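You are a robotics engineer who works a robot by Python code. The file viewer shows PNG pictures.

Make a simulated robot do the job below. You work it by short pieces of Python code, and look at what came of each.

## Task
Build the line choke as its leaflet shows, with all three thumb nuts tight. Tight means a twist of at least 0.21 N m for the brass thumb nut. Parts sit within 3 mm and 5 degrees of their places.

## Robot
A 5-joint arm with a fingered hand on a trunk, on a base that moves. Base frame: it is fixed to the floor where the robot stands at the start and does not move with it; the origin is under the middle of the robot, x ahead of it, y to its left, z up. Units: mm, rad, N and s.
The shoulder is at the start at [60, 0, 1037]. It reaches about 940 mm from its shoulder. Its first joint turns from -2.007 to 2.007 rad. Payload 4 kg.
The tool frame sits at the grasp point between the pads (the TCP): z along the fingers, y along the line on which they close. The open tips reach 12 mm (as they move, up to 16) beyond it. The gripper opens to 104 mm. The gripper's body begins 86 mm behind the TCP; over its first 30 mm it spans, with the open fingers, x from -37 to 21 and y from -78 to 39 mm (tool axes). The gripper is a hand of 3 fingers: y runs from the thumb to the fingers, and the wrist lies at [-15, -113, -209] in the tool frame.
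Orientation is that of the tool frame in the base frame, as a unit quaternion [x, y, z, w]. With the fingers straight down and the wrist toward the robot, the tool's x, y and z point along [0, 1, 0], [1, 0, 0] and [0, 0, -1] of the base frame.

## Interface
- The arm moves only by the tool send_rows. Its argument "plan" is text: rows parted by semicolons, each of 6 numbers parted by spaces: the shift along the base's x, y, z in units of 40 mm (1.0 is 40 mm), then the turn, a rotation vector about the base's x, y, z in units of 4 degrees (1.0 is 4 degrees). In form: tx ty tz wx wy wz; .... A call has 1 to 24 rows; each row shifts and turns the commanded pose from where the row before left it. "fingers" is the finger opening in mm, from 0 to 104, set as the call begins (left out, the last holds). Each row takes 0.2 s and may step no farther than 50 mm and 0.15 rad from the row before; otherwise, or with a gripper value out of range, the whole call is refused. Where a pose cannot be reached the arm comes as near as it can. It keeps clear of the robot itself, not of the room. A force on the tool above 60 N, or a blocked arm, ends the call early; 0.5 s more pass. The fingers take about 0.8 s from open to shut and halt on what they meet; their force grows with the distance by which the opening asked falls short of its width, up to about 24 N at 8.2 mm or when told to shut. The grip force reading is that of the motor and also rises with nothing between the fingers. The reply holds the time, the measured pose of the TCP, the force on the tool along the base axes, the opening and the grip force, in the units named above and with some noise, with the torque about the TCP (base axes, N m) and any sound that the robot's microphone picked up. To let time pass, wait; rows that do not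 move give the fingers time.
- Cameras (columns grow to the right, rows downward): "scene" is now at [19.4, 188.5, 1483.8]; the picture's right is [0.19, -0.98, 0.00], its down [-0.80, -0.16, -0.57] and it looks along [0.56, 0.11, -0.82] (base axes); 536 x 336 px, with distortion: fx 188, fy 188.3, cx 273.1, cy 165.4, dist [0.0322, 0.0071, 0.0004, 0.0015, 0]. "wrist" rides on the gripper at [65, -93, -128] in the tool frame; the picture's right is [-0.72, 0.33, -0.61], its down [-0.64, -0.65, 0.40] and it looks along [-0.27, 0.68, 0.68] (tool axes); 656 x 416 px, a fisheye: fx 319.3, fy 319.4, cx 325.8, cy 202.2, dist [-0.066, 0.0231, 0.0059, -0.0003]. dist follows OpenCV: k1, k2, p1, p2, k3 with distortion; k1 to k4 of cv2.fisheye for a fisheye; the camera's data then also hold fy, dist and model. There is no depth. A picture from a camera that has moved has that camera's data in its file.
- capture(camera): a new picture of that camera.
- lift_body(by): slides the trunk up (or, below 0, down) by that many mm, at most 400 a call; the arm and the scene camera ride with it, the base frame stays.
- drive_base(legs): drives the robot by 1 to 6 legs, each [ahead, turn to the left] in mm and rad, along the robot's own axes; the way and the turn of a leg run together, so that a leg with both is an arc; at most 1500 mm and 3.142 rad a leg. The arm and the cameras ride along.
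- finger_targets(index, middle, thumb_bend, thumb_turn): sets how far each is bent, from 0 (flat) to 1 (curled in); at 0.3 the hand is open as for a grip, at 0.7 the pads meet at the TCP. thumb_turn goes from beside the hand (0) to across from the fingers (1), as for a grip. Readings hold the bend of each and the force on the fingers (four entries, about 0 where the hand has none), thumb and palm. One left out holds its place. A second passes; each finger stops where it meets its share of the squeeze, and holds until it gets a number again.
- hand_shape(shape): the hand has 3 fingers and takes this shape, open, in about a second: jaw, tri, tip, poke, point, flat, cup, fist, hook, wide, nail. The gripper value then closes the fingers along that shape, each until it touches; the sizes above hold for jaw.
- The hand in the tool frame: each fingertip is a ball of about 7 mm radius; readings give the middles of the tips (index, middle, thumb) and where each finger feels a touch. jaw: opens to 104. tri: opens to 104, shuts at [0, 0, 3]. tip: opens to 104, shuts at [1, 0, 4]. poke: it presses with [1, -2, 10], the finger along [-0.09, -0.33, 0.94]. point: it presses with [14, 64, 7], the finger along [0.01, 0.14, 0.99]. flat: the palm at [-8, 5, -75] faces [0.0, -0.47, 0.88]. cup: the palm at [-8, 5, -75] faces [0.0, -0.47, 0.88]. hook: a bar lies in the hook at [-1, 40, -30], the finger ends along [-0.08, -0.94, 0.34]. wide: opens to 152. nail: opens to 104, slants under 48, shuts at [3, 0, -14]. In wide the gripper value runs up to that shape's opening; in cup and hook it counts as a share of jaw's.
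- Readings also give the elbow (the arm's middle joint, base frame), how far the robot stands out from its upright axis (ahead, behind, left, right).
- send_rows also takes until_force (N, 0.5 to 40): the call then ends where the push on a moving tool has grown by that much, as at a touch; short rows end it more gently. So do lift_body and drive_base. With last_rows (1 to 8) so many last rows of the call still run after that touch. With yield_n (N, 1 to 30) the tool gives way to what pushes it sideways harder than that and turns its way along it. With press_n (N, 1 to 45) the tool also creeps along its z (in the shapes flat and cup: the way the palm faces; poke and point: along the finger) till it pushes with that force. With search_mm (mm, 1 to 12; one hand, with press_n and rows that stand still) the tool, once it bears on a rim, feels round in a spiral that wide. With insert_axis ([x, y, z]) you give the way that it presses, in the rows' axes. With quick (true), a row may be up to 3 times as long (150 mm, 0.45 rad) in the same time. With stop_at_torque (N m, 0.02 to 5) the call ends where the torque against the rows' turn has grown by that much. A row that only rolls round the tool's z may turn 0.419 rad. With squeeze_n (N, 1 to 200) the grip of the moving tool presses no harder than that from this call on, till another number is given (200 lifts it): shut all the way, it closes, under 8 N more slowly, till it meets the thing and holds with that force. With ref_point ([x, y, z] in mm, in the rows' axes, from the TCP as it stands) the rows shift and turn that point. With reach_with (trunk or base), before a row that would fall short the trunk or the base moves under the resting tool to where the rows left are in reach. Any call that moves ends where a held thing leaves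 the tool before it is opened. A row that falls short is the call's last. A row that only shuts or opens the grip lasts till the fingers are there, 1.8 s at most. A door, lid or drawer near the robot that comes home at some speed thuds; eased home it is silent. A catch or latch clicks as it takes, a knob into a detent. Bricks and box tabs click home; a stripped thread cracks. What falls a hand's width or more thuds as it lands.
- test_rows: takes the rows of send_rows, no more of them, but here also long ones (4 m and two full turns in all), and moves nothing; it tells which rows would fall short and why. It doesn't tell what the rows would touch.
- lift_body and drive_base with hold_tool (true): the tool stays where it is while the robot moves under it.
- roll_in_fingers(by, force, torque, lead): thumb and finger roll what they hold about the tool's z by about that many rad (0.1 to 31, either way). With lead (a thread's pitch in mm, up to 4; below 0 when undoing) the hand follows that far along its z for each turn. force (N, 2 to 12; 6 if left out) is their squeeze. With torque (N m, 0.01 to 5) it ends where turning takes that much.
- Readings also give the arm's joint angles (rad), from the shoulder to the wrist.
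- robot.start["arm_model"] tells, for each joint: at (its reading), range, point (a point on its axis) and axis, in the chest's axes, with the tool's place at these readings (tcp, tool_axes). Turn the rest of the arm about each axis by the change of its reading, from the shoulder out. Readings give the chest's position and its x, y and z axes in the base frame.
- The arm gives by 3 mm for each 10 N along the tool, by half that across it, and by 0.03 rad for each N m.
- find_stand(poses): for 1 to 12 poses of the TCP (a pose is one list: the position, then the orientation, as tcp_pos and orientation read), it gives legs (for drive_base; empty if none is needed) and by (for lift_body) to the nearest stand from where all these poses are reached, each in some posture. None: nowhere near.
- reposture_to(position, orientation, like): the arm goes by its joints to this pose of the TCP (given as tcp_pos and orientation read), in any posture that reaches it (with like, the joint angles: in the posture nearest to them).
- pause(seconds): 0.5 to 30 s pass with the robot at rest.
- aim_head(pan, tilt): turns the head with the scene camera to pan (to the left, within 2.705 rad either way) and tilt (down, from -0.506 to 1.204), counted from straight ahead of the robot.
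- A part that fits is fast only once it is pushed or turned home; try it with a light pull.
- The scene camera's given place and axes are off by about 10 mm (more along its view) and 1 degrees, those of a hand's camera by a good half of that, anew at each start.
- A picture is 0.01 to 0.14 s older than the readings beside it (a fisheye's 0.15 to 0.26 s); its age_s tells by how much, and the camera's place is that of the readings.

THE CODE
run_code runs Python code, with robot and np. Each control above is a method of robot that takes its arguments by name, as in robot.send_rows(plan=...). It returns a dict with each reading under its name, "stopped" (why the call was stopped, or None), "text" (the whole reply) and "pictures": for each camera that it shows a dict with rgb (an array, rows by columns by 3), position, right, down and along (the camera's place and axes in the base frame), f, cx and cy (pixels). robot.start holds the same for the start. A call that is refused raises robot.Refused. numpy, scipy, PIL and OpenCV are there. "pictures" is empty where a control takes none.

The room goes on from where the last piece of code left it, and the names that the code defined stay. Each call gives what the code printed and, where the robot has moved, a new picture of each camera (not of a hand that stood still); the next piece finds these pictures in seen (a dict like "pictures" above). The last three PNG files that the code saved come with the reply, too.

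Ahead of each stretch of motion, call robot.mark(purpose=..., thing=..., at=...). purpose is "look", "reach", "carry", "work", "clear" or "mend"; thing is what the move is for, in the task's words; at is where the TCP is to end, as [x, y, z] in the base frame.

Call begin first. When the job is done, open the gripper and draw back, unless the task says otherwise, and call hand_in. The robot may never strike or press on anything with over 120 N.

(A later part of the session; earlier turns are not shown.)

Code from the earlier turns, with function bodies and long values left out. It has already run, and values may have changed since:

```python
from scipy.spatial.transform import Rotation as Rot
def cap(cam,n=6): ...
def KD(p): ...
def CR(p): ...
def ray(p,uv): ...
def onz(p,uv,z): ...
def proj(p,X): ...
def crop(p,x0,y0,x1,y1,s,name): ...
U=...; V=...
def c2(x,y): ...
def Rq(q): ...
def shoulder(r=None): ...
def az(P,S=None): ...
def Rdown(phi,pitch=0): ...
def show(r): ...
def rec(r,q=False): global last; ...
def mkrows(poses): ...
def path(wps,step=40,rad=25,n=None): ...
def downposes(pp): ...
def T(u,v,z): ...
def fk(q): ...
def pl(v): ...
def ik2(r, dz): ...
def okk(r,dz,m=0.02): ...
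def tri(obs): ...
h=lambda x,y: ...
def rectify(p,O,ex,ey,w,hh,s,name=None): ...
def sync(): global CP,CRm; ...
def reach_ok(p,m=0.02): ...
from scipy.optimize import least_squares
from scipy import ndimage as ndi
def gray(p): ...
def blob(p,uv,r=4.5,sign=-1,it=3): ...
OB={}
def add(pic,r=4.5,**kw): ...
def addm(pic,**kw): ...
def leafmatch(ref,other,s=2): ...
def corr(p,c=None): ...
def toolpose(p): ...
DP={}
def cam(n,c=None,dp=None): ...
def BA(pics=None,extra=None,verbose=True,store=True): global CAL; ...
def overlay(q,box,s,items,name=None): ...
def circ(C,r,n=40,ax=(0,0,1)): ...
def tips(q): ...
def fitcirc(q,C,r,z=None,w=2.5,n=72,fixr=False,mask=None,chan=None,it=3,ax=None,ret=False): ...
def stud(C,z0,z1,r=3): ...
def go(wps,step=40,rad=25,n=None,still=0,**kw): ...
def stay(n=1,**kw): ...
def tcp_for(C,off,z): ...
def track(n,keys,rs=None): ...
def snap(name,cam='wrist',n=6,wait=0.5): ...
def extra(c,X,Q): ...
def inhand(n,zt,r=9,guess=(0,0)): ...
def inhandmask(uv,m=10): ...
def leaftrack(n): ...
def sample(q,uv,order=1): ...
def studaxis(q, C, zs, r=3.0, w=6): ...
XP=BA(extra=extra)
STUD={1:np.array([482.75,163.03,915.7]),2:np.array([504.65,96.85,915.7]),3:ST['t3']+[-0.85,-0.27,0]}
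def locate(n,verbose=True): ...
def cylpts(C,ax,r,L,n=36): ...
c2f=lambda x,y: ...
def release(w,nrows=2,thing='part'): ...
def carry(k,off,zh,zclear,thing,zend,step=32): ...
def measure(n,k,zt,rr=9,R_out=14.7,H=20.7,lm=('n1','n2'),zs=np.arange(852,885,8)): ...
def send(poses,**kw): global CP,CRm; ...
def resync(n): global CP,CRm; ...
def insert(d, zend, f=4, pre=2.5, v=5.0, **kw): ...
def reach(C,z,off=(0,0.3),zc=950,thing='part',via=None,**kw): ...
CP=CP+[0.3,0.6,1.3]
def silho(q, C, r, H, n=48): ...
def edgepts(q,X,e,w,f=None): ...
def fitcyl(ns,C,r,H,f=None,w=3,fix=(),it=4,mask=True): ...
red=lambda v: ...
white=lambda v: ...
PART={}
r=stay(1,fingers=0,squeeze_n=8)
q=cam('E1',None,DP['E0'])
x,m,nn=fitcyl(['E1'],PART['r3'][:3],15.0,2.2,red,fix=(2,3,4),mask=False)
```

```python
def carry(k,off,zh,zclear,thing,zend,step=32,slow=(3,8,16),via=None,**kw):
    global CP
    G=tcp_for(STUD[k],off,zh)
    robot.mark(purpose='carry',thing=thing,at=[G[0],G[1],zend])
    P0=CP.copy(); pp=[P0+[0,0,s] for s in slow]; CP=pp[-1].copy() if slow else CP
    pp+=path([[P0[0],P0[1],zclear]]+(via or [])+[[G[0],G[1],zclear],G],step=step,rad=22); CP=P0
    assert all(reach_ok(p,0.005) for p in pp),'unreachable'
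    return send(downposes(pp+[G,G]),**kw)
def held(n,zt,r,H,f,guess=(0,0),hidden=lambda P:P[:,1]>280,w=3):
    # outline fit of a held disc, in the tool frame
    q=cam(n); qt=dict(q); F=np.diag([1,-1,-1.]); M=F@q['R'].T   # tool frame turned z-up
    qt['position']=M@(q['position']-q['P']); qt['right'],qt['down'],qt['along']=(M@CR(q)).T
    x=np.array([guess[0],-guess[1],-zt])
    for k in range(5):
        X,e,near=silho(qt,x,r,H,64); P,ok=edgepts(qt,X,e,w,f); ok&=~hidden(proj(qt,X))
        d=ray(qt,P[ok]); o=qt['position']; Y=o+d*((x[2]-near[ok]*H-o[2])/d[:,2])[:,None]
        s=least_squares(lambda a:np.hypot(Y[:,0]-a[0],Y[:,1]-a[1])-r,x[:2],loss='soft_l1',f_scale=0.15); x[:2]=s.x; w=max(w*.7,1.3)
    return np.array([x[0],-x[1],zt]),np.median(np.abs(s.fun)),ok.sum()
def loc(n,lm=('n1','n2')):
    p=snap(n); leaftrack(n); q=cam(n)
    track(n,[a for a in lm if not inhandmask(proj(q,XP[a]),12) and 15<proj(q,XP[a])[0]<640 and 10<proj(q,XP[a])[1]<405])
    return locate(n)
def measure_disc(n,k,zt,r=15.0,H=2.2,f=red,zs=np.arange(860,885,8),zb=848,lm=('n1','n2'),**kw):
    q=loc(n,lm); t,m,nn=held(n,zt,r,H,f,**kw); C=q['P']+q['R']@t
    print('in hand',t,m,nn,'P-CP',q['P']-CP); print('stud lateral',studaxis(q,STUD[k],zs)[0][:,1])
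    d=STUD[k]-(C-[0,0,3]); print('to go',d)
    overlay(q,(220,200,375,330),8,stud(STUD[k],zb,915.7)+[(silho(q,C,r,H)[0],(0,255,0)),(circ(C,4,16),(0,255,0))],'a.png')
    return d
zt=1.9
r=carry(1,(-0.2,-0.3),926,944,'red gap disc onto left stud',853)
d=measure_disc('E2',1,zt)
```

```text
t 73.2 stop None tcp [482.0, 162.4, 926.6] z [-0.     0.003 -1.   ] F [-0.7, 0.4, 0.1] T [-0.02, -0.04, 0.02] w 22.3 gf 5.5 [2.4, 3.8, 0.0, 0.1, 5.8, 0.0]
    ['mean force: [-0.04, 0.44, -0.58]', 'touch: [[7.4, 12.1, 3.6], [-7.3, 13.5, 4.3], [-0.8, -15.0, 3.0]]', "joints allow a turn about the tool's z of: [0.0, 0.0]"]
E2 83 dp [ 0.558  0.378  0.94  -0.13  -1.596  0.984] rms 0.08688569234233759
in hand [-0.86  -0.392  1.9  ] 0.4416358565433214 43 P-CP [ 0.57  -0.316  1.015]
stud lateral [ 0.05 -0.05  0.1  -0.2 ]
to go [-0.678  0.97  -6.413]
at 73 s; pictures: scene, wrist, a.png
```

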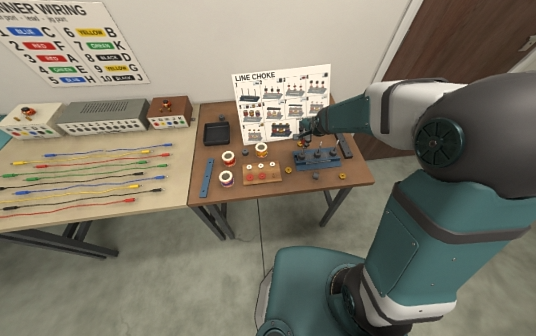

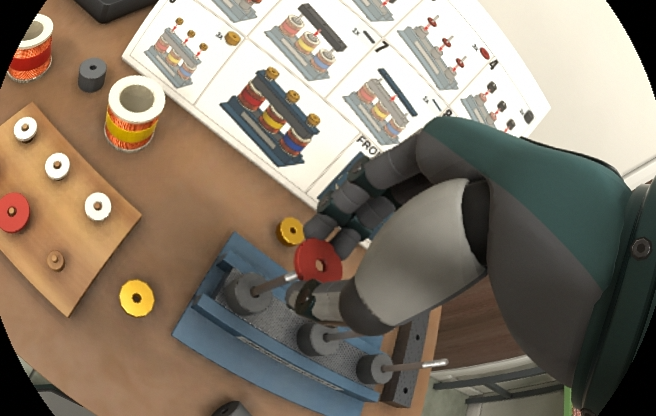

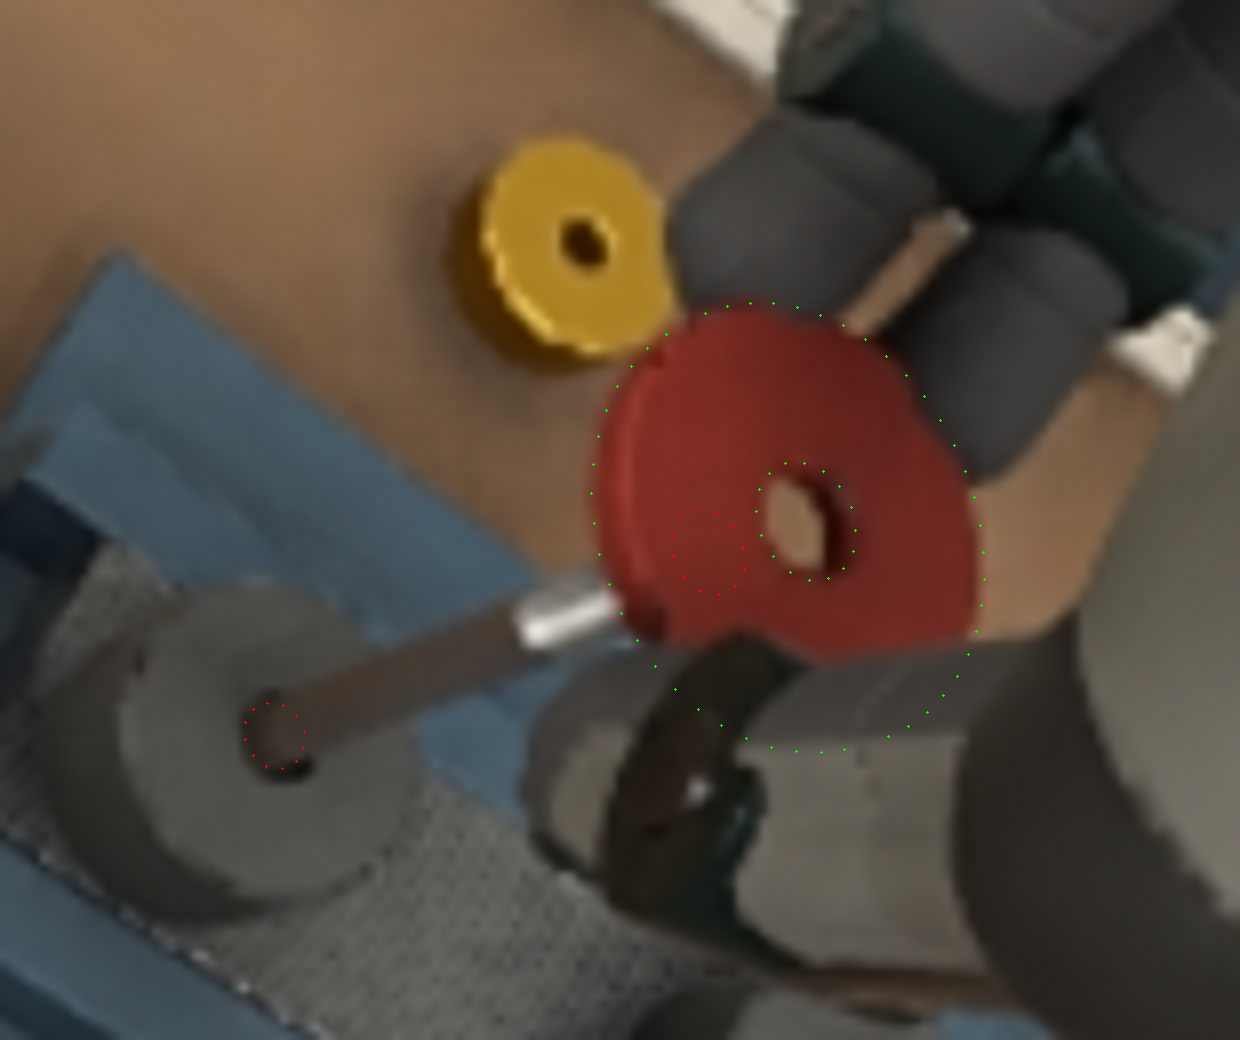

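```python
r=insert(d,852.5,f=3,pre=2)
p=snap('E3'); crop(p,220,190,400,330,7,'a.png')
```

```text
t 76.2 stop stopped in row 13: the force on the tool changed by as much as was asked; the commanded pose now lies on the row's line, as far along as the tool got tcp [481.6, 162.0, 878.9] z [-0.     0.003 -1.   ] F [-2.8, -1.3, -2.0] T [-0.02, -0.05, 0.03] w 2.1 gf 7.8 [1.9, 3.1, 0.0, 0.0, 5.6, 0.0]
    ['touch: [[6.1, 12.6, -29.8], [-3.3, 2.2, 2.6], [-0.6, -1.3, 0.7]]', "joints allow a turn about the tool's z of: [0.0, 0.0]", "stopped in row 13: the force on the tool changed by as much as was asked; the commanded pose now lies on the row's line, as far along as the tool got"]
at 76 s; pictures: scene, wrist, a.png
```

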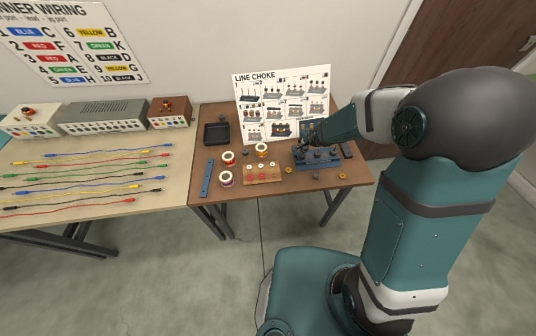

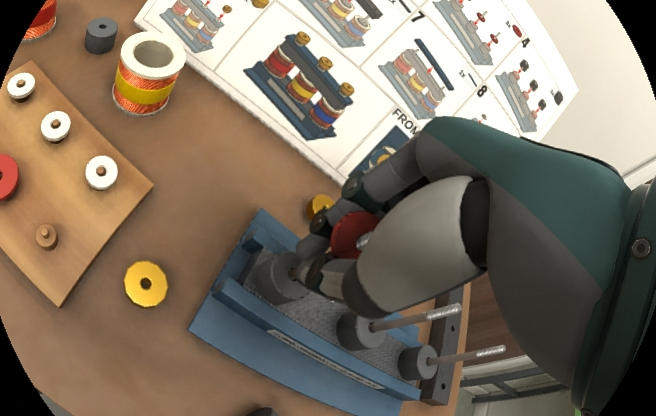

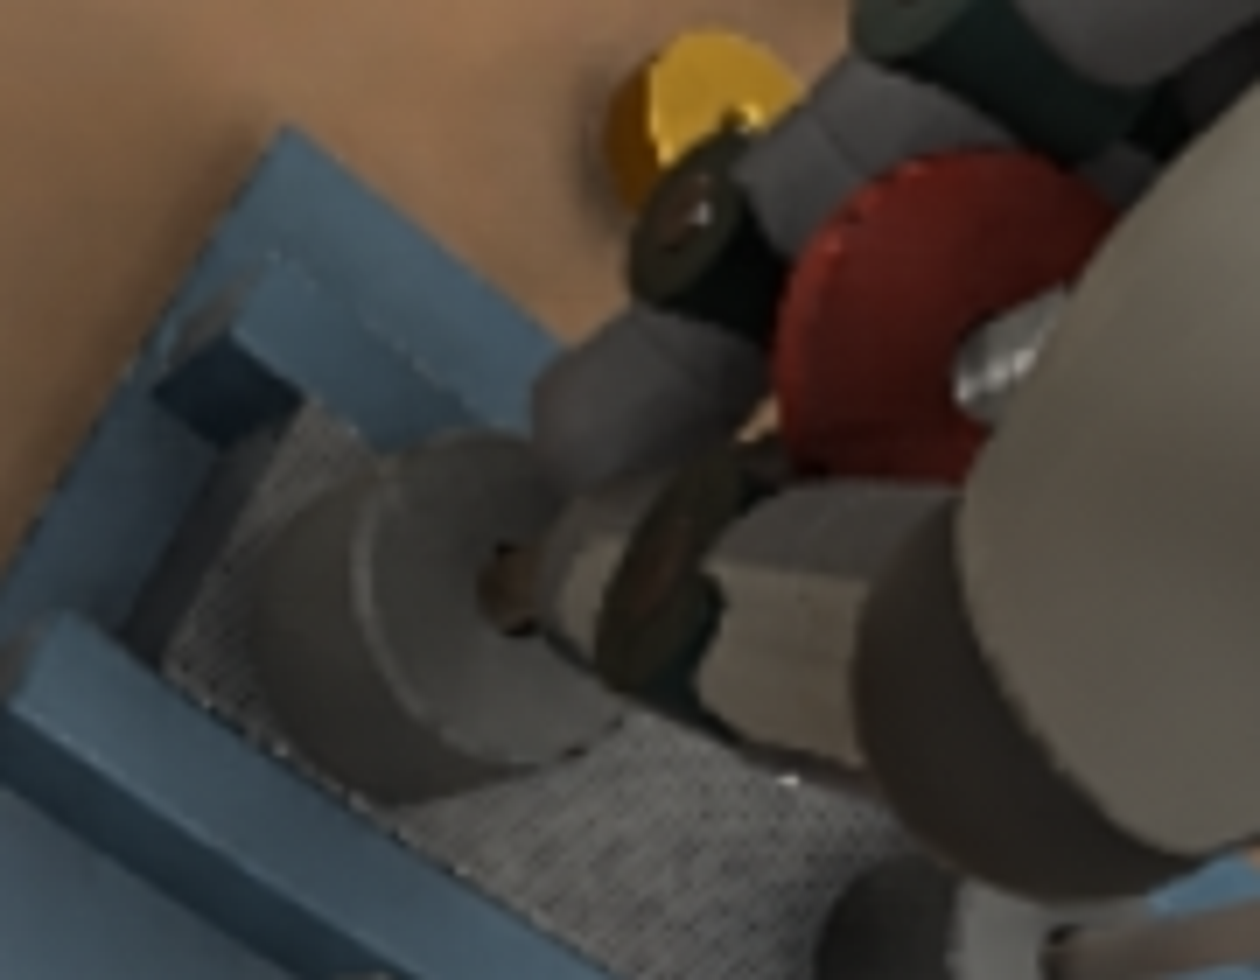

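```python
robot.mark(purpose='clear',thing='red gap disc',at=[CP[0],CP[1],940])
r=stay(3,fingers=38)
p=snap('E4'); crop(p,220,190,400,330,7,'a.png')
```

```text
t 78.0 stop None tcp [481.5, 164.0, 880.5] z [ 0.001  0.004 -1.   ] F [-0.8, 0.0, 0.2] T [0.01, -0.02, 0.02] w 36.1 gf 0.1 [0.1, 0.0, 0.0, 0.1, 0.0, 0.0]
    ['mean force: [-0.67, -0.53, -0.89]', "joints allow a turn about the tool's z of: [0.0, 0.0]"]
at 78 s; pictures: scene, wrist, a.png
```

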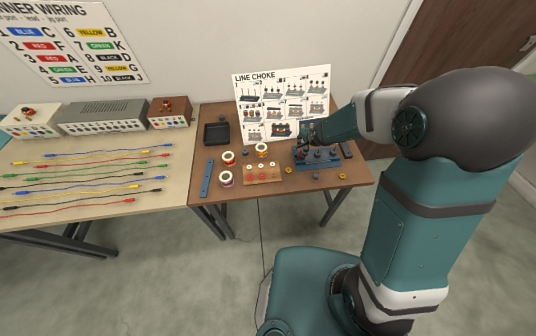

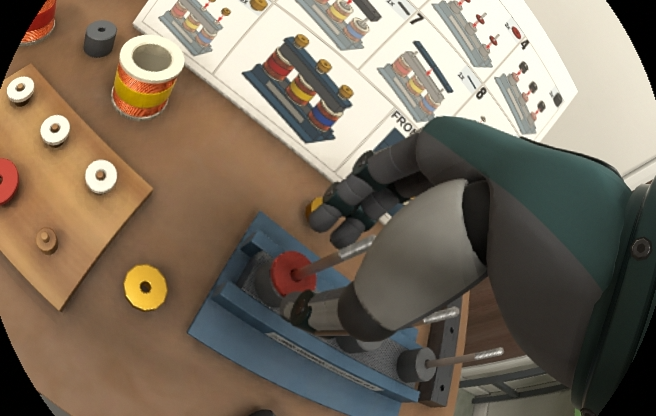

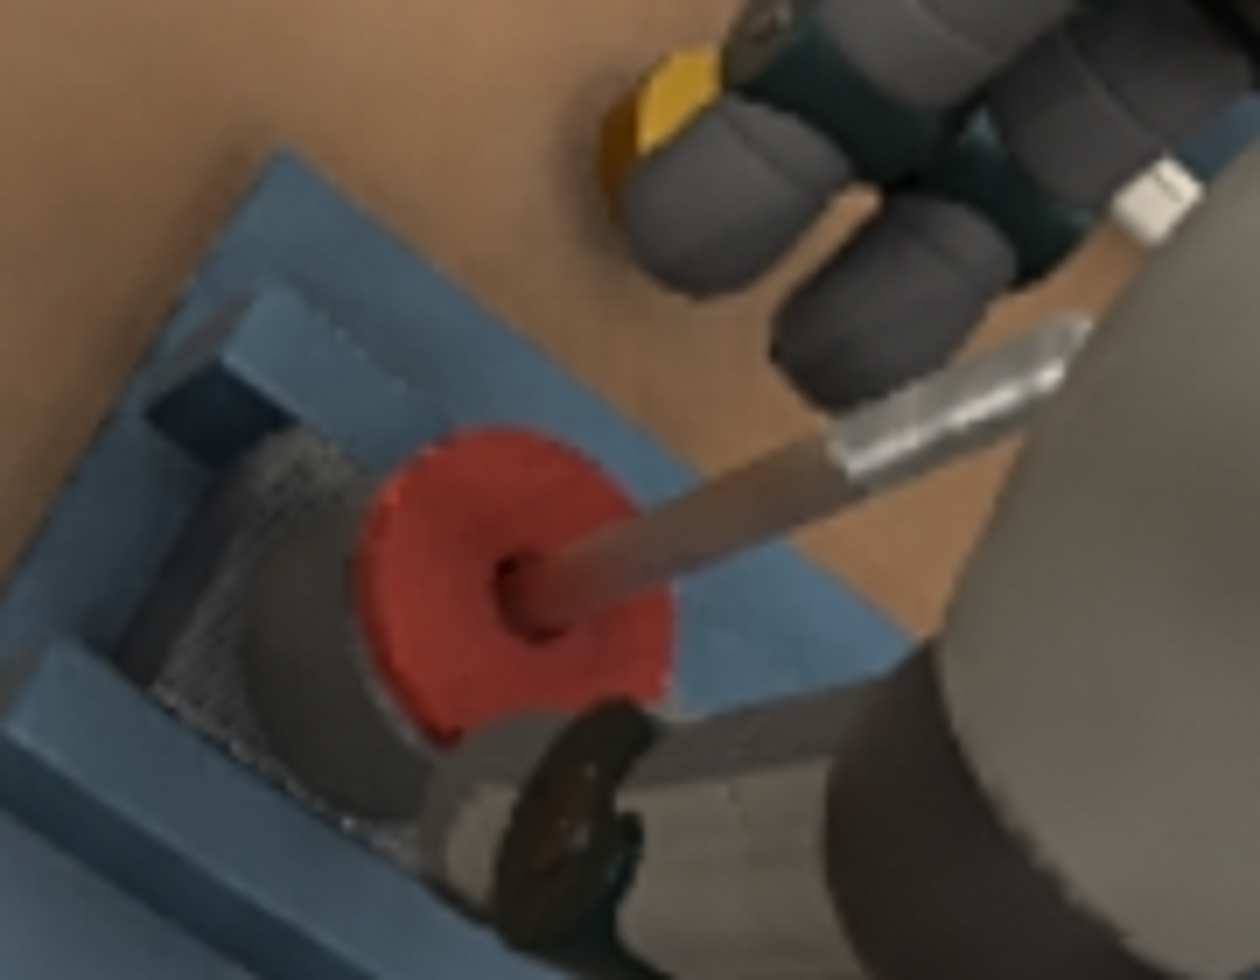

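```python
def disc_check(n,k,r=14.9,H=2.2,f=red,lm=('s2',)):
    q=loc(n,lm)
    x,m,nn=fitcyl([n],PART[k][:3],r,H,f,fix=(2,3,4),mask=False); t=(x[:3]-q['P'])@q['R']; print(x,m,nn,'in tool',t,'P-CP',q['P']-CP)
    overlay(q,(240,190,390,340),7,tips(q)+[(silho(q,x[:3],x[3],x[4])[0],(0,0,255))],'a.png'); return t
r=reach(PART['r2'][:3],824.8,off=(0,0.0),zc=940,thing='red gap disc'); print(r['fingertips'])
t=disc_check('F0','r2')
```

```text
t 80.7 stop None tcp [362.0, 313.5, 825.6] z [-0.002  0.001 -1.   ] F [-0.1, 0.4, -0.4] T [0.07, 0.01, 0.01] w 36.1 gf 0.1 [0.1, 0.0, 0.0, 0.0, 0.0, 0.0]
    ["joints allow a turn about the tool's z of: [0.0, 0.0]"]
[[8.6, 26.3, 4.2], [-9.4, 25.6, 4.5], [1.0, -27.2, 3.0]]
F0 1 dp [ 1.267 -0.412  1.818  1.168 -1.334 -1.116] rms 0.29340610835061276
[361.042 312.879 822.7    14.9     2.2  ] 0.21080503221267577 51 in tool [ 0.771 -1.518  4.688] P-CP [1.784 0.632 2.586]
at 81 s; pictures: scene, wrist, a.png
```

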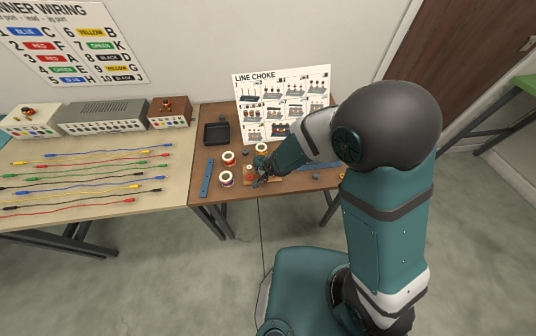

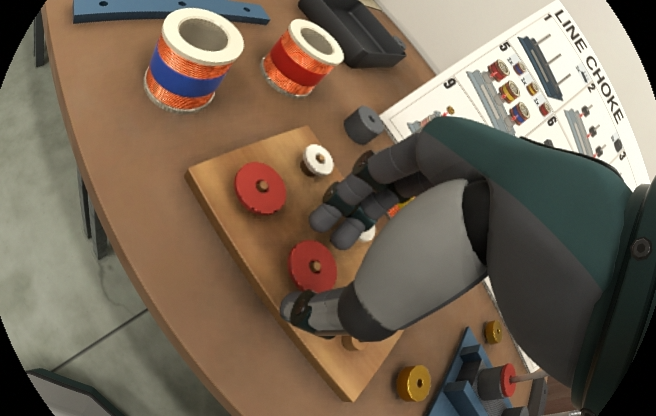

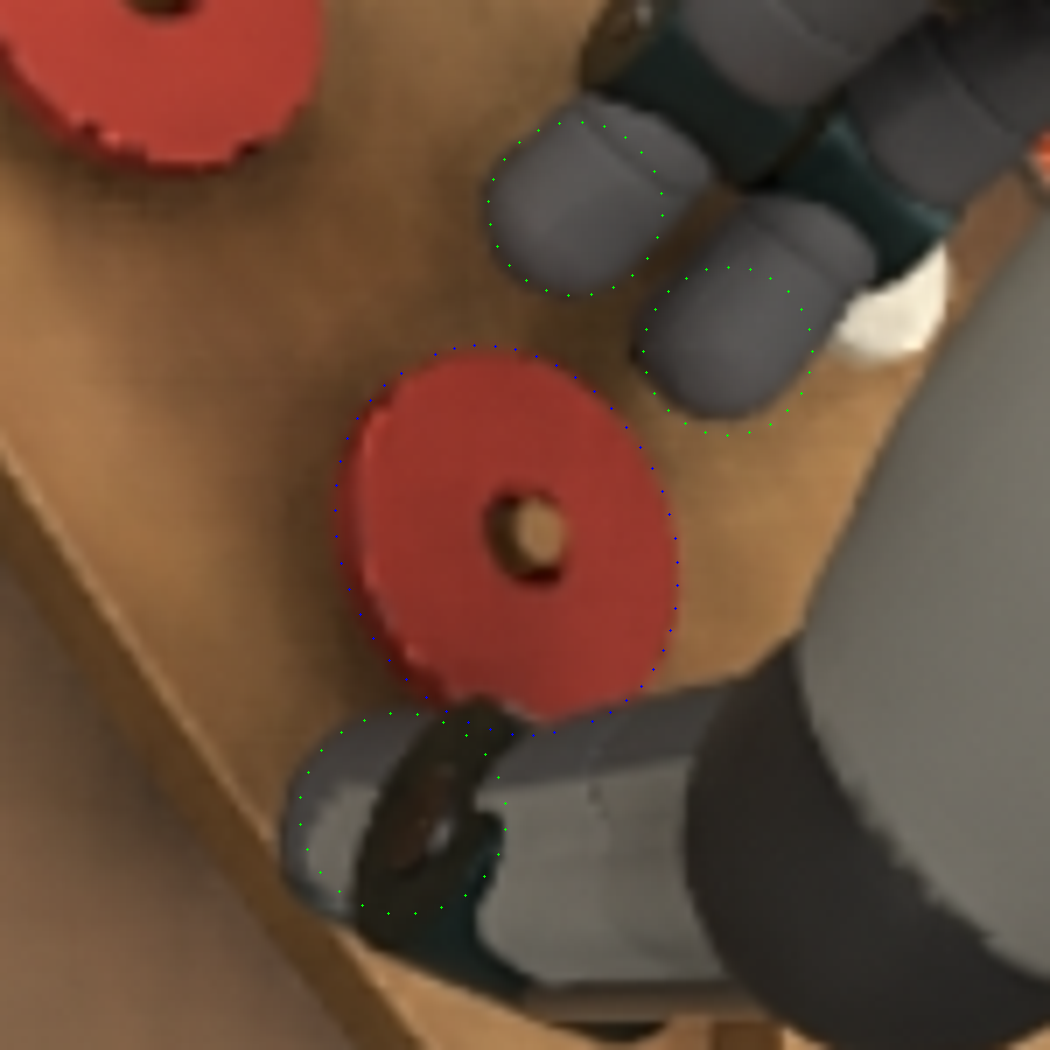

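```python
for k in ('r1','r2','w1','w2','w3'):
    isr=k[0]=='r'
    x,m,nn=fitcyl(['A1','A2','A3','A4','B1','B3','B4','B6','B7','B9','E0','E2'],PART[k][:3],15.0 if isr else 10.9,2.0 if isr else 0.4,red if isr else white,fix=(2,3,4)); PART[k]=x; XP[k]=x[:3].copy(); print(k,x,m,nn)
def trackdisc(n,keys):
    for k in keys:
        x=PART[k]; uv=proj(cam(n),x[:3])
        if not(25<uv[0]<630 and 15<uv[1]<400): continue
        y,m,nn=fitcyl([n],x[:3],x[3],x[4],red if k[0]=='r' else white,fix=(2,3,4),mask=False)
        if m<0.3 and nn>30: OB.setdefault(k,{})[n]=proj(cam(n),y[:3])
trackdisc('F0',['r1','r2','w1']); track('F0',['n2','n1']); q=locate('F0'); print(q['P']-CP,(XP['r2']-q['P'])@q['R'])
print([(k,proj(q,XP[k])-v['F0']) for k,v in OB.items() if 'F0' in v])
```

```text
r1 [345.387 359.779 822.7    15.      2.   ] 0.17851594927426184 259
r2 [360.948 312.613 822.7    15.002   2.   ] 0.14158209490194817 432
w1 [394.568 376.365 823.     10.899   0.4  ] 0.14419572238731782 463
w2 [410.153 329.003 823.001  10.9     0.4  ] 0.1338971747011115 563
w3 [425.761 281.713 823.     10.9     0.4  ] 0.15848125601688245 531
F0 6 dp [ 0.971 -0.507  2.189  0.323 -1.164 -0.026] rms 0.23762291694793294
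[1.488 0.537 2.957] [ 0.514 -1.467  5.059]
[('n1', array([ 0.055, -0.397])), ('n2', array([-0.031,  0.095])), ('s2', array([0.5  , 0.179])), ('r1', array([ 0.044, -0.201])), ('r2', array([0.09 , 0.314])), ('w1', array([-0.221, -0.163]))]
at 81 s; pictures: none, as the robot has not moved
```

```python
CP=CP+np.array([1.2,0.6,2.3])
r=go([CP+q['R']@[0.5,-1.2,0]+[0,0,-2.6]],n=1,still=1)
r=stay(1,fingers=0,squeeze_n=7)
zt=2.3
r=carry(2,(-0.5,-0.3),926,944,'red gap disc onto middle stud',853)
d=measure_disc('F2',2,zt)
```

```text
t 81.2 stop None tcp [359.5, 312.7, 822.8] z [-0.004  0.002 -1.   ] F [-0.1, 0.1, 0.1] T [-0.01, 0.02, 0.02] w 36.1 gf 0.1 [0.1, 0.1, 0.0, 0.0, 0.1, 0.0]
    ["joints allow a turn about the tool's z of: [0.0, 0.0]"]
t 82.3 stop None tcp [359.4, 312.6, 822.8] z [-0.004  0.002 -1.   ] F [-0.4, 0.3, 0.2] T [-0.01, 0.01, 0.02] w 23.9 gf 7.6 [3.1, 2.7, 0.0, 0.1, 5.5, 0.1]
    ['mean force: [0.0, -0.21, 0.51]', 'touch: [[6.5, 13.2, 1.9], [-6.8, 14.0, 2.6], [-1.9, -14.2, 2.9]]', "joints allow a turn about the tool's z of: [0.0, 0.0]"]
t 84.5 stop stopped in row 9: the held thing left the tool; the commanded pose is now the measured one tcp [372.3, 293.0, 941.1] z [ 0.003  0.005 -1.   ] F [0.2, 0.7, -0.3] T [0.02, 0.01, 0.0] w 9.0 gf 0.1 [0.0, 0.1, 0.1, 0.1, 0.0, 0.0]
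    ["joints allow a turn about the tool's z of: [0.0, 0.0]", 'heard: thud', 'stopped in row 9: the held thing left the tool; the commanded pose is now the measured one']
F2 7 dp [ 0.973 -0.827  0.168 -0.153 -0.405 -1.26 ] rms 0.3299430591860336
in hand [2.573 0.205 2.3  ] 0.604911388880657 43 P-CP [ 1.077 -0.246  0.858]
stud lateral [ 0.   -0.1  -0.25 -0.4 ]
to go [ 132.639 -198.101  -20.965]
at 85 s; pictures: scene, wrist, a.png
```

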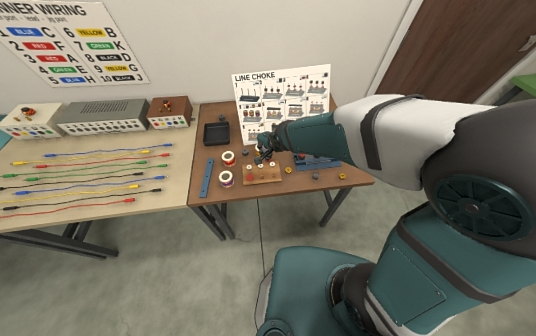

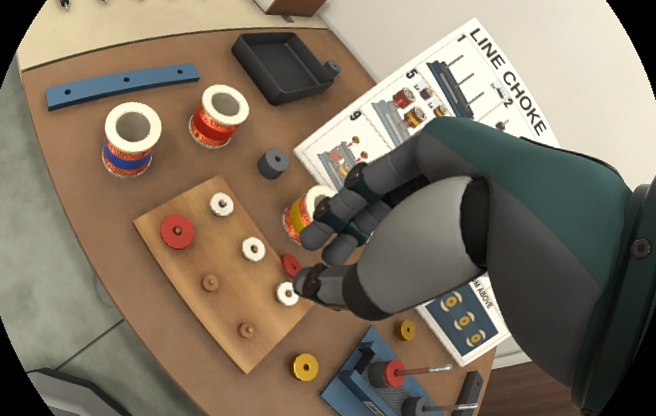

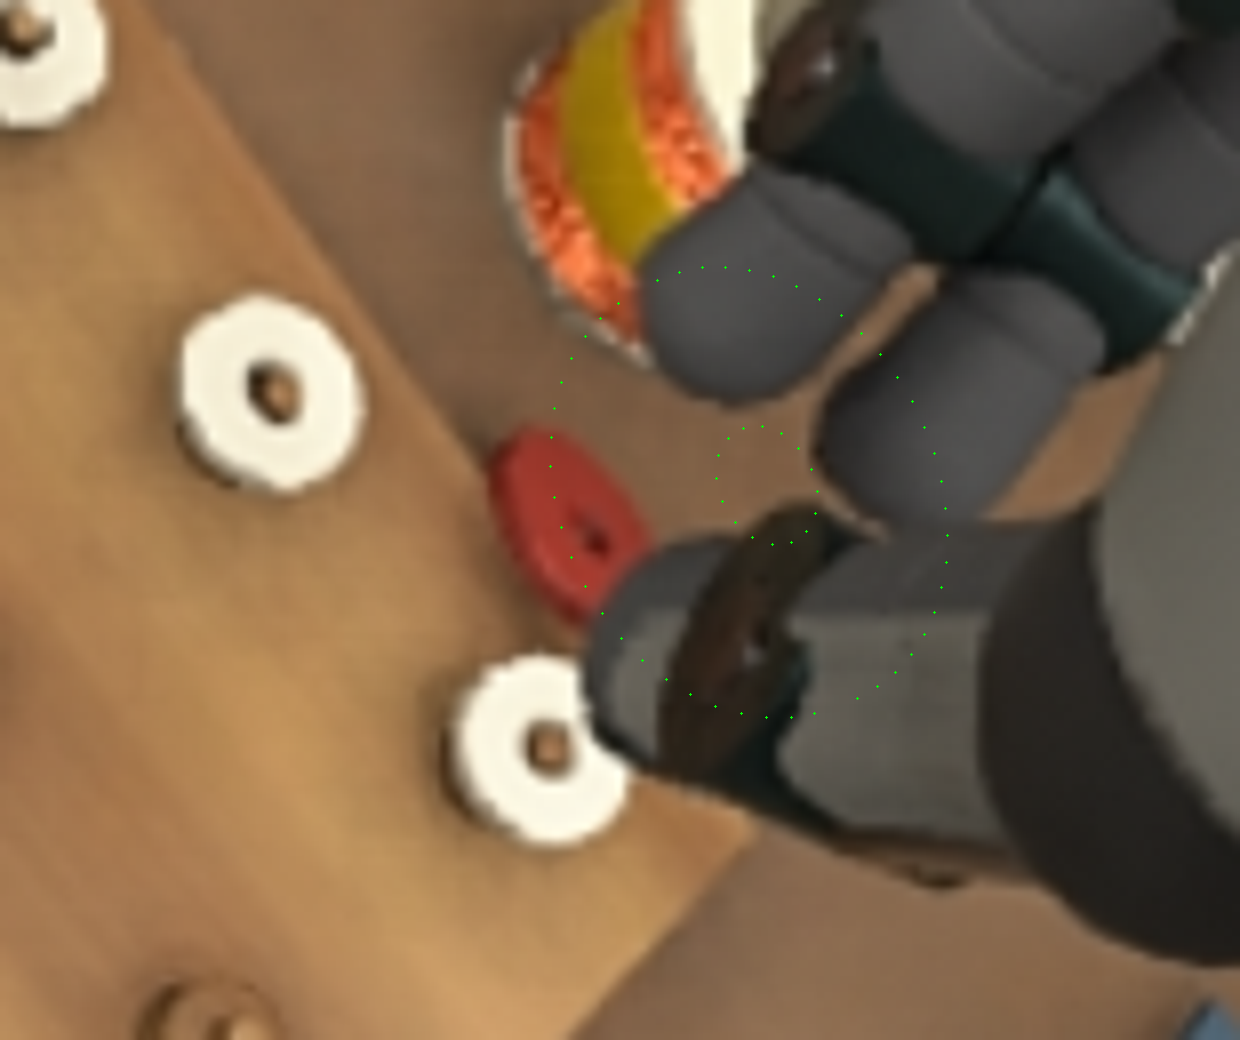

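```python
robot.mark(purpose='mend',thing='red gap disc',at=list(CP))
r=rec(robot.hand_shape(shape='nail')); print(r['text'])
p=snap('F3',wait=1.0); trackdisc('F3',['r1','w1','w2','w3']); track('F3',['n1','n2','s2']); q=locate('F3')
overlay(q,(220,200,375,330),8,[],'a.png'); overlay(q,(200,100,500,416),3,tips(q),'b.png');
```

```text
t 85.6 stop None tcp [371.9, 293.2, 941.0] z [ 0.004  0.007 -1.   ] F [-0.4, 0.2, 0.2] T [0.01, 0.03, -0.02] w 95.3 gf 0.0 [0.0, 0.0, 0.0, 0.0, 0.0, 0.0]
time_s: 85.6
tcp_pos: [371.9, 293.2, 941.0]
orientation: [0.448, 0.894, 0.004, 0.0]
ft_force: [-0.4, 0.2, 0.2]
ft_torque: [0.01, 0.03, -0.02]
width: 95.3
gripper_force: 0.0
shape: nail
bend: [0.32, 0.92, 0.34, 0.98]
finger forces: [0.0, 0.0, 0.0, 0.0, 0.0, 0.0]
fingertips: [[2.1, 55.5, 3.1], [-9.0, -3.5, -45.8], [0.7, -57.0, 2.3]]
joint angles: [-0.649, 0.098, 0.0, 2.244, 0.0, 0.148, 0.009]
elbow: [67.2, 42.2, 1370.7]
trunk travel left (down, up): [-550.0, 440.0]
robot x, y, heading: [-49.1, 3.1, -0.004]
stands out: [477.0, 286.0, 339.0, 326.0]
chest position: [-50.2, 0.1, 1036.5]
chest axes: [[1.0, -0.0018, 0.0], [0.0018, 1.0, -0.0001], [0.0, 0.0001, 1.0]]
head pan, tilt: [0.194, 0.958]
F3 7 dp [ 0.774 -0.864  0.446  0.321  0.712 -0.984] rms 1.386610284816406
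at 87 s; pictures: scene, wrist, a.png, b.png
```

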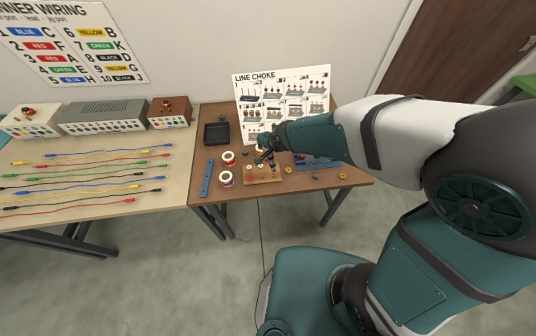

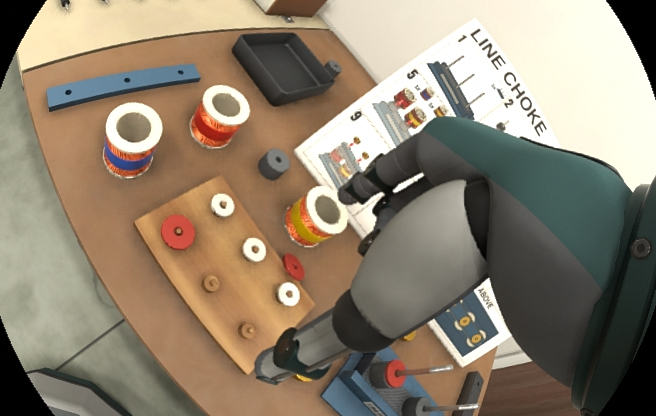

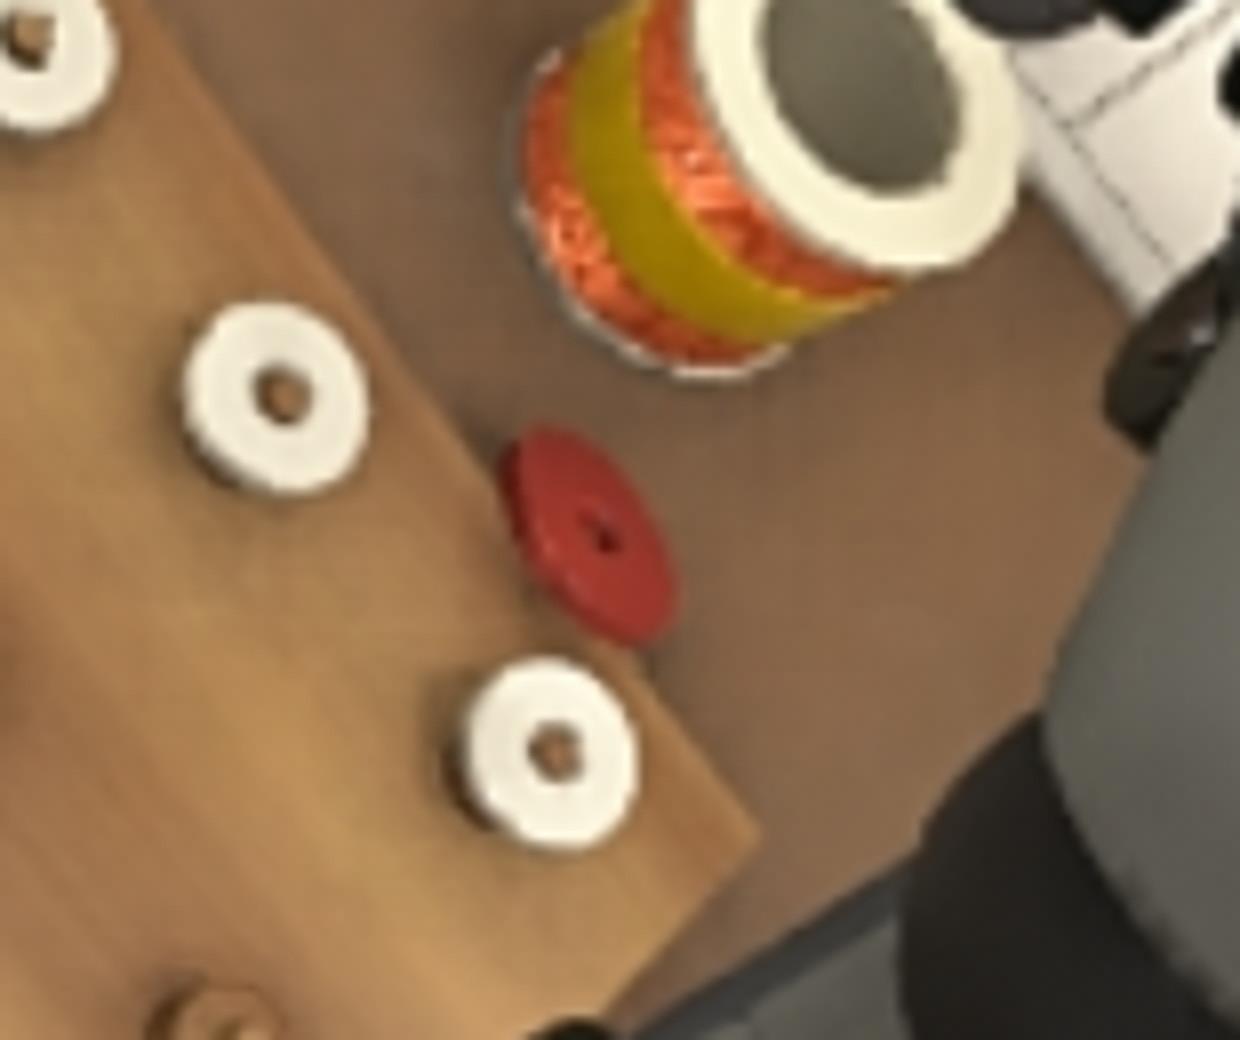

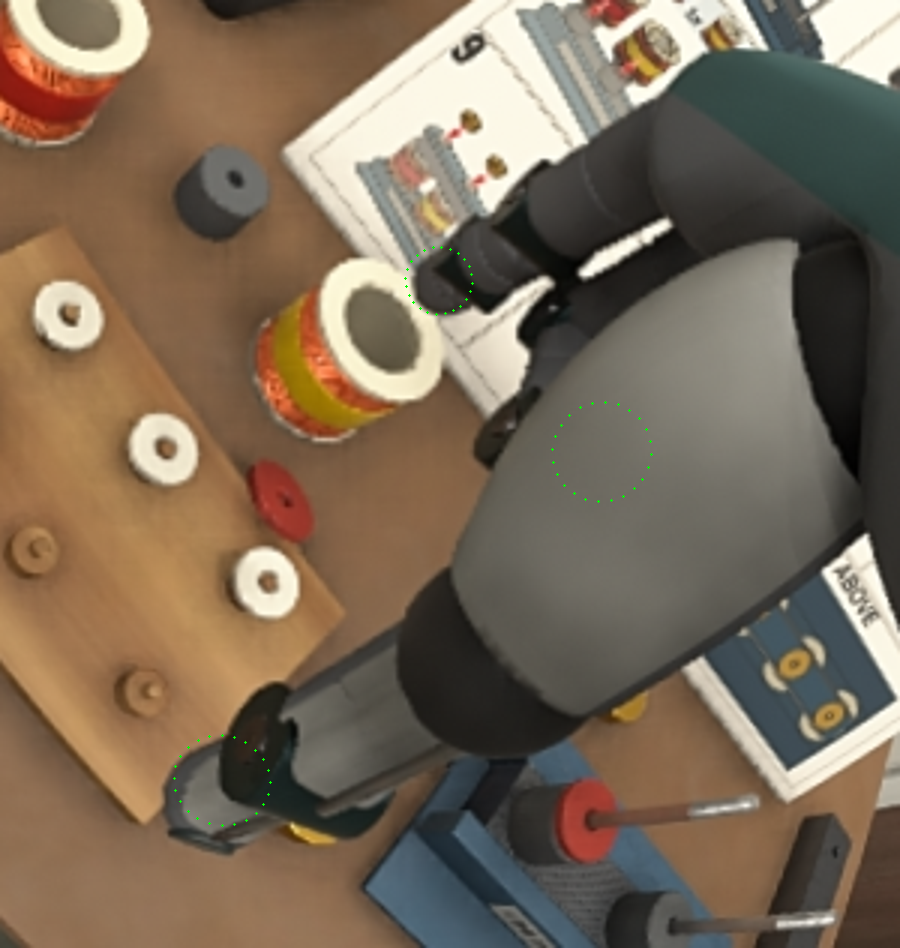

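```python
del OB['n1']['F3']; del OB['n2']['F3']; q=locate('F3'); leaftrack('F3'); q=locate('F3')
cream=lambda v:v[...,2]
for k,a,b in (('cr',(125,82),(190,65)),('cy',(297,176),(361,157)),('cb',None,(62,132))):
    X=onz(cam('A2'),h(*b),846)
    if a: X=tri([(cam('A1'),h(*a)),(cam('A2'),h(*b)),(q,{'cr':(226,104),'cy':(327.5,210)}[k])])[0]
    else: X=tri([(cam('A2'),h(*b)),(q,(134,126))])[0]
    x,m,nn=fitcyl(['A1','A2','A3','B1','B3','B4','B6','B7','B9','E0','E2','F0','F3'],X,25,0.5,cream,w=4,fix=(4,)); PART[k]=x; print(k,X,x,m,nn)
    x2,m,nn=fitcyl(['A1','A2','A3','B1','B3','B4','B6','B7','B9','E0','E2','F0','F3'],x[:3],16,0.0,lambda v:-v[...,2],w=3,fix=(4,)); print('   bore',x2,m,nn)
f8=lambda x,y:[220+(x+.5)/8-.5,200+(y+.5)/8-.5]
E=onz(q,[f8(150,10),f8(758,830)],810); print('board far edge',E,E@U,E@V)
# leaning disc: top face outline
pts=np.array([f8(*a) for a in ((545,428),(585,438),(625,473),(660,530),(678,590),(668,628),(640,643),(600,628),(560,590),(528,530),(517,475))]); D=ray(q,pts)
def res(x):
    n=Rot.from_rotvec([x[3],x[4],0]).apply([0,0,1]); Y=q['position']+D*(((x[:3]-q['position'])@n)/(D@n))[:,None]
    low=x[2]-3*n[2]-14.8*np.hypot(n[0],n[1])
    return np.r_[np.linalg.norm(Y-x[:3],axis=1)-14.8,(low-801)*2]
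s=least_squares(res,[455,308,809,-0.1,0.35]); x=s.x; n=Rot.from_rotvec([x[3],x[4],0]).apply([0,0,1]); print(x,n,s.fun,x[:3]@U,x[:3]@V)
DISC=(x[:3],n); R=Rdown(az(x[:3])); print('az',np.degrees(az(x[:3])))
for k in ('cy','w2','w3'): print(k,(PART[k][:3]-x[:3])@R,PART[k][:3]@U,PART[k][:3]@V)
overlay(q,(220,180,375,330),8,[(circ(x[:3],14.8,30,n),(0,255,0)),(silho(q,PART['cy'][:3],PART['cy'][3],0)[0],(0,0,255)),(circ([*PART['cy'][:2],801],PART['cy'][3]),(0,0,255))],'a.png');
```

```text
F3 5 dp [ 0.659 -0.737  0.265  0.285 -0.083 -2.299] rms 0.34216915416633154
F3 11 dp [ 0.799 -0.724  0.1    0.478  0.224 -1.927] rms 0.2950278093208605
cr [418.852 474.402 843.37 ] [418.107 473.089 846.334  25.816   0.5  ] 0.19564755746482732 345
   bore [418.065 473.052 844.943  15.759  -0.   ] 0.1798798597883451 333
cy [492.2   343.991 845.537] [492.107 344.752 846.716  25.834   0.5  ] 0.17283881037911897 440
   bore [492.061 344.69  845.465  15.769  -0.001] 0.17072967987748733 509
cb [320.141 453.011 840.603] [318.866 449.314 846.476  25.829   0.5  ] 0.16184289533647878 138
   bore [318.847 449.295 845.049  15.827  -0.   ] 0.14576275126414373 137
board far edge [[419.201 381.624 810.   ]
 [458.721 262.308 810.   ]] [519.73  518.741] [226.376 100.69 ]
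[454.093 304.258 809.552  -0.095   0.39 ] [0.38  0.093 0.921] [ 0.237  0.096 -0.034 -0.234  0.344  0.011  0.049  0.005  0.138 -0.105  0.034  0.016] 527.8619343894367 141.89698685760933
az 32.808387193942444
cy [ 13.437  53.892 -37.163] 576.8876991042308 167.9994669246553
w2 [ 44.605 -23.523 -13.448] 494.2262134490366 179.46847486281212
w3 [ -3.598 -36.028 -13.448] 493.7812826745737 129.67124242914755
at 87 s; pictures: a.png
```

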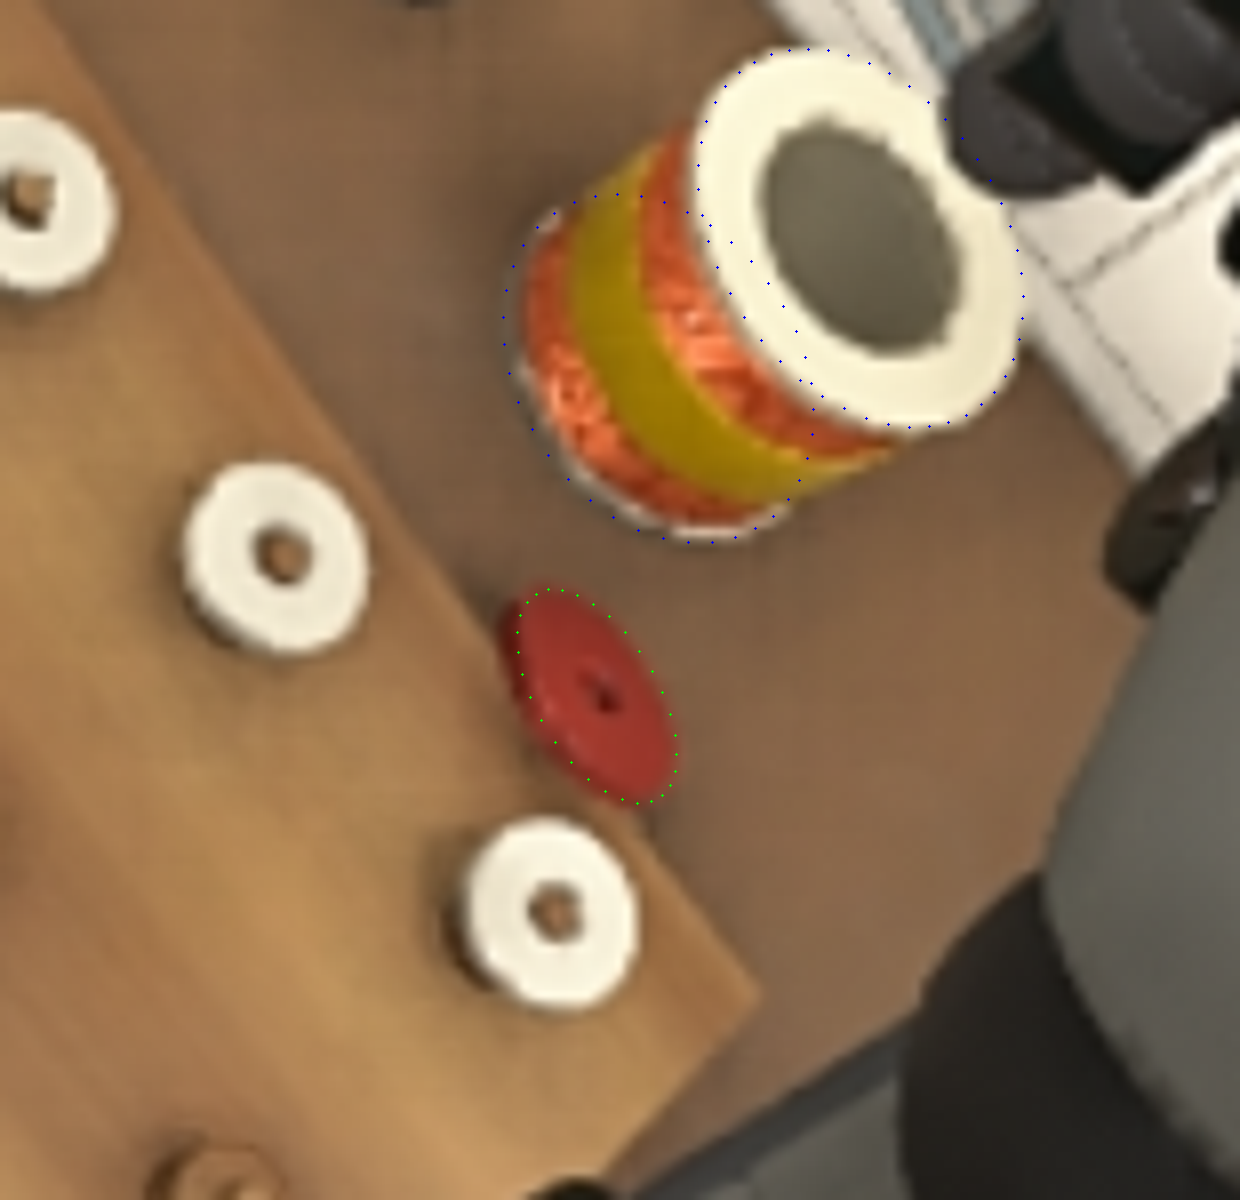

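```python
resync('F3')
B=DISC[0]+5.7*DISC[1]
robot.mark(purpose='mend',thing='slide the fallen red gap disc to open table',at=list(T(565,80,813)))
r=rec(robot.hand_shape(shape='poke')); print(r['fingertips'])
G=tcp_for(B,(1.6,0.3),838)
r=go([[G[0],G[1],900],G],step=32,rad=40,still=2); print(r['fingertips'])
p=snap('F4'); trackdisc('F4',['r1','w1','w2']); track('F4',['s2']); leaftrack('F4'); q=locate('F4'); print(q['P']-CP)
tip=q['P']+q['R']@r['fingertips'][0]; print(tip,B)
overlay(q,(200,140,420,360),5,tips(q)+[(circ(DISC[0],14.8,30,DISC[1]),(0,0,255))],'a.png');
```

```text
t 88.6 stop None tcp [371.8, 293.2, 941.0] z [ 0.004  0.007 -1.   ] F [0.1, -0.2, -0.9] T [0.02, -0.05, -0.03] w 0.0 gf 0.1 [0.0, 0.0, 0.1, 0.0, 0.0, 0.0]
[[2.0, 0.2, 2.8], [-8.8, -3.2, -41.5], [13.8, 1.3, -38.5]]
t 90.5 stop None tcp [455.2, 304.5, 839.4] z [ 0.002 -0.001 -1.   ] F [0.2, 1.1, 0.6] T [-0.02, -0.01, -0.01] w 0.0 gf 0.0 [0.1, 0.0, 0.0, 0.1, 0.0, 0.0]
    ['mean force: [0.06, -0.11, -0.98]', "joints allow a turn about the tool's z of: [0.0, 0.0]"]
[[2.0, 0.7, 3.2], [-8.9, -4.2, -46.8], [5.7, -2.9, -41.5]]
F4 16 dp [ 0.341 -0.26   0.316  0.286  0.77  -0.432] rms 0.2856339870519578
[-0.903  1.356  1.387]
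[455.464 306.686 836.183] [456.256 304.786 814.799]
at 91 s; pictures: scene, wrist, a.png
```

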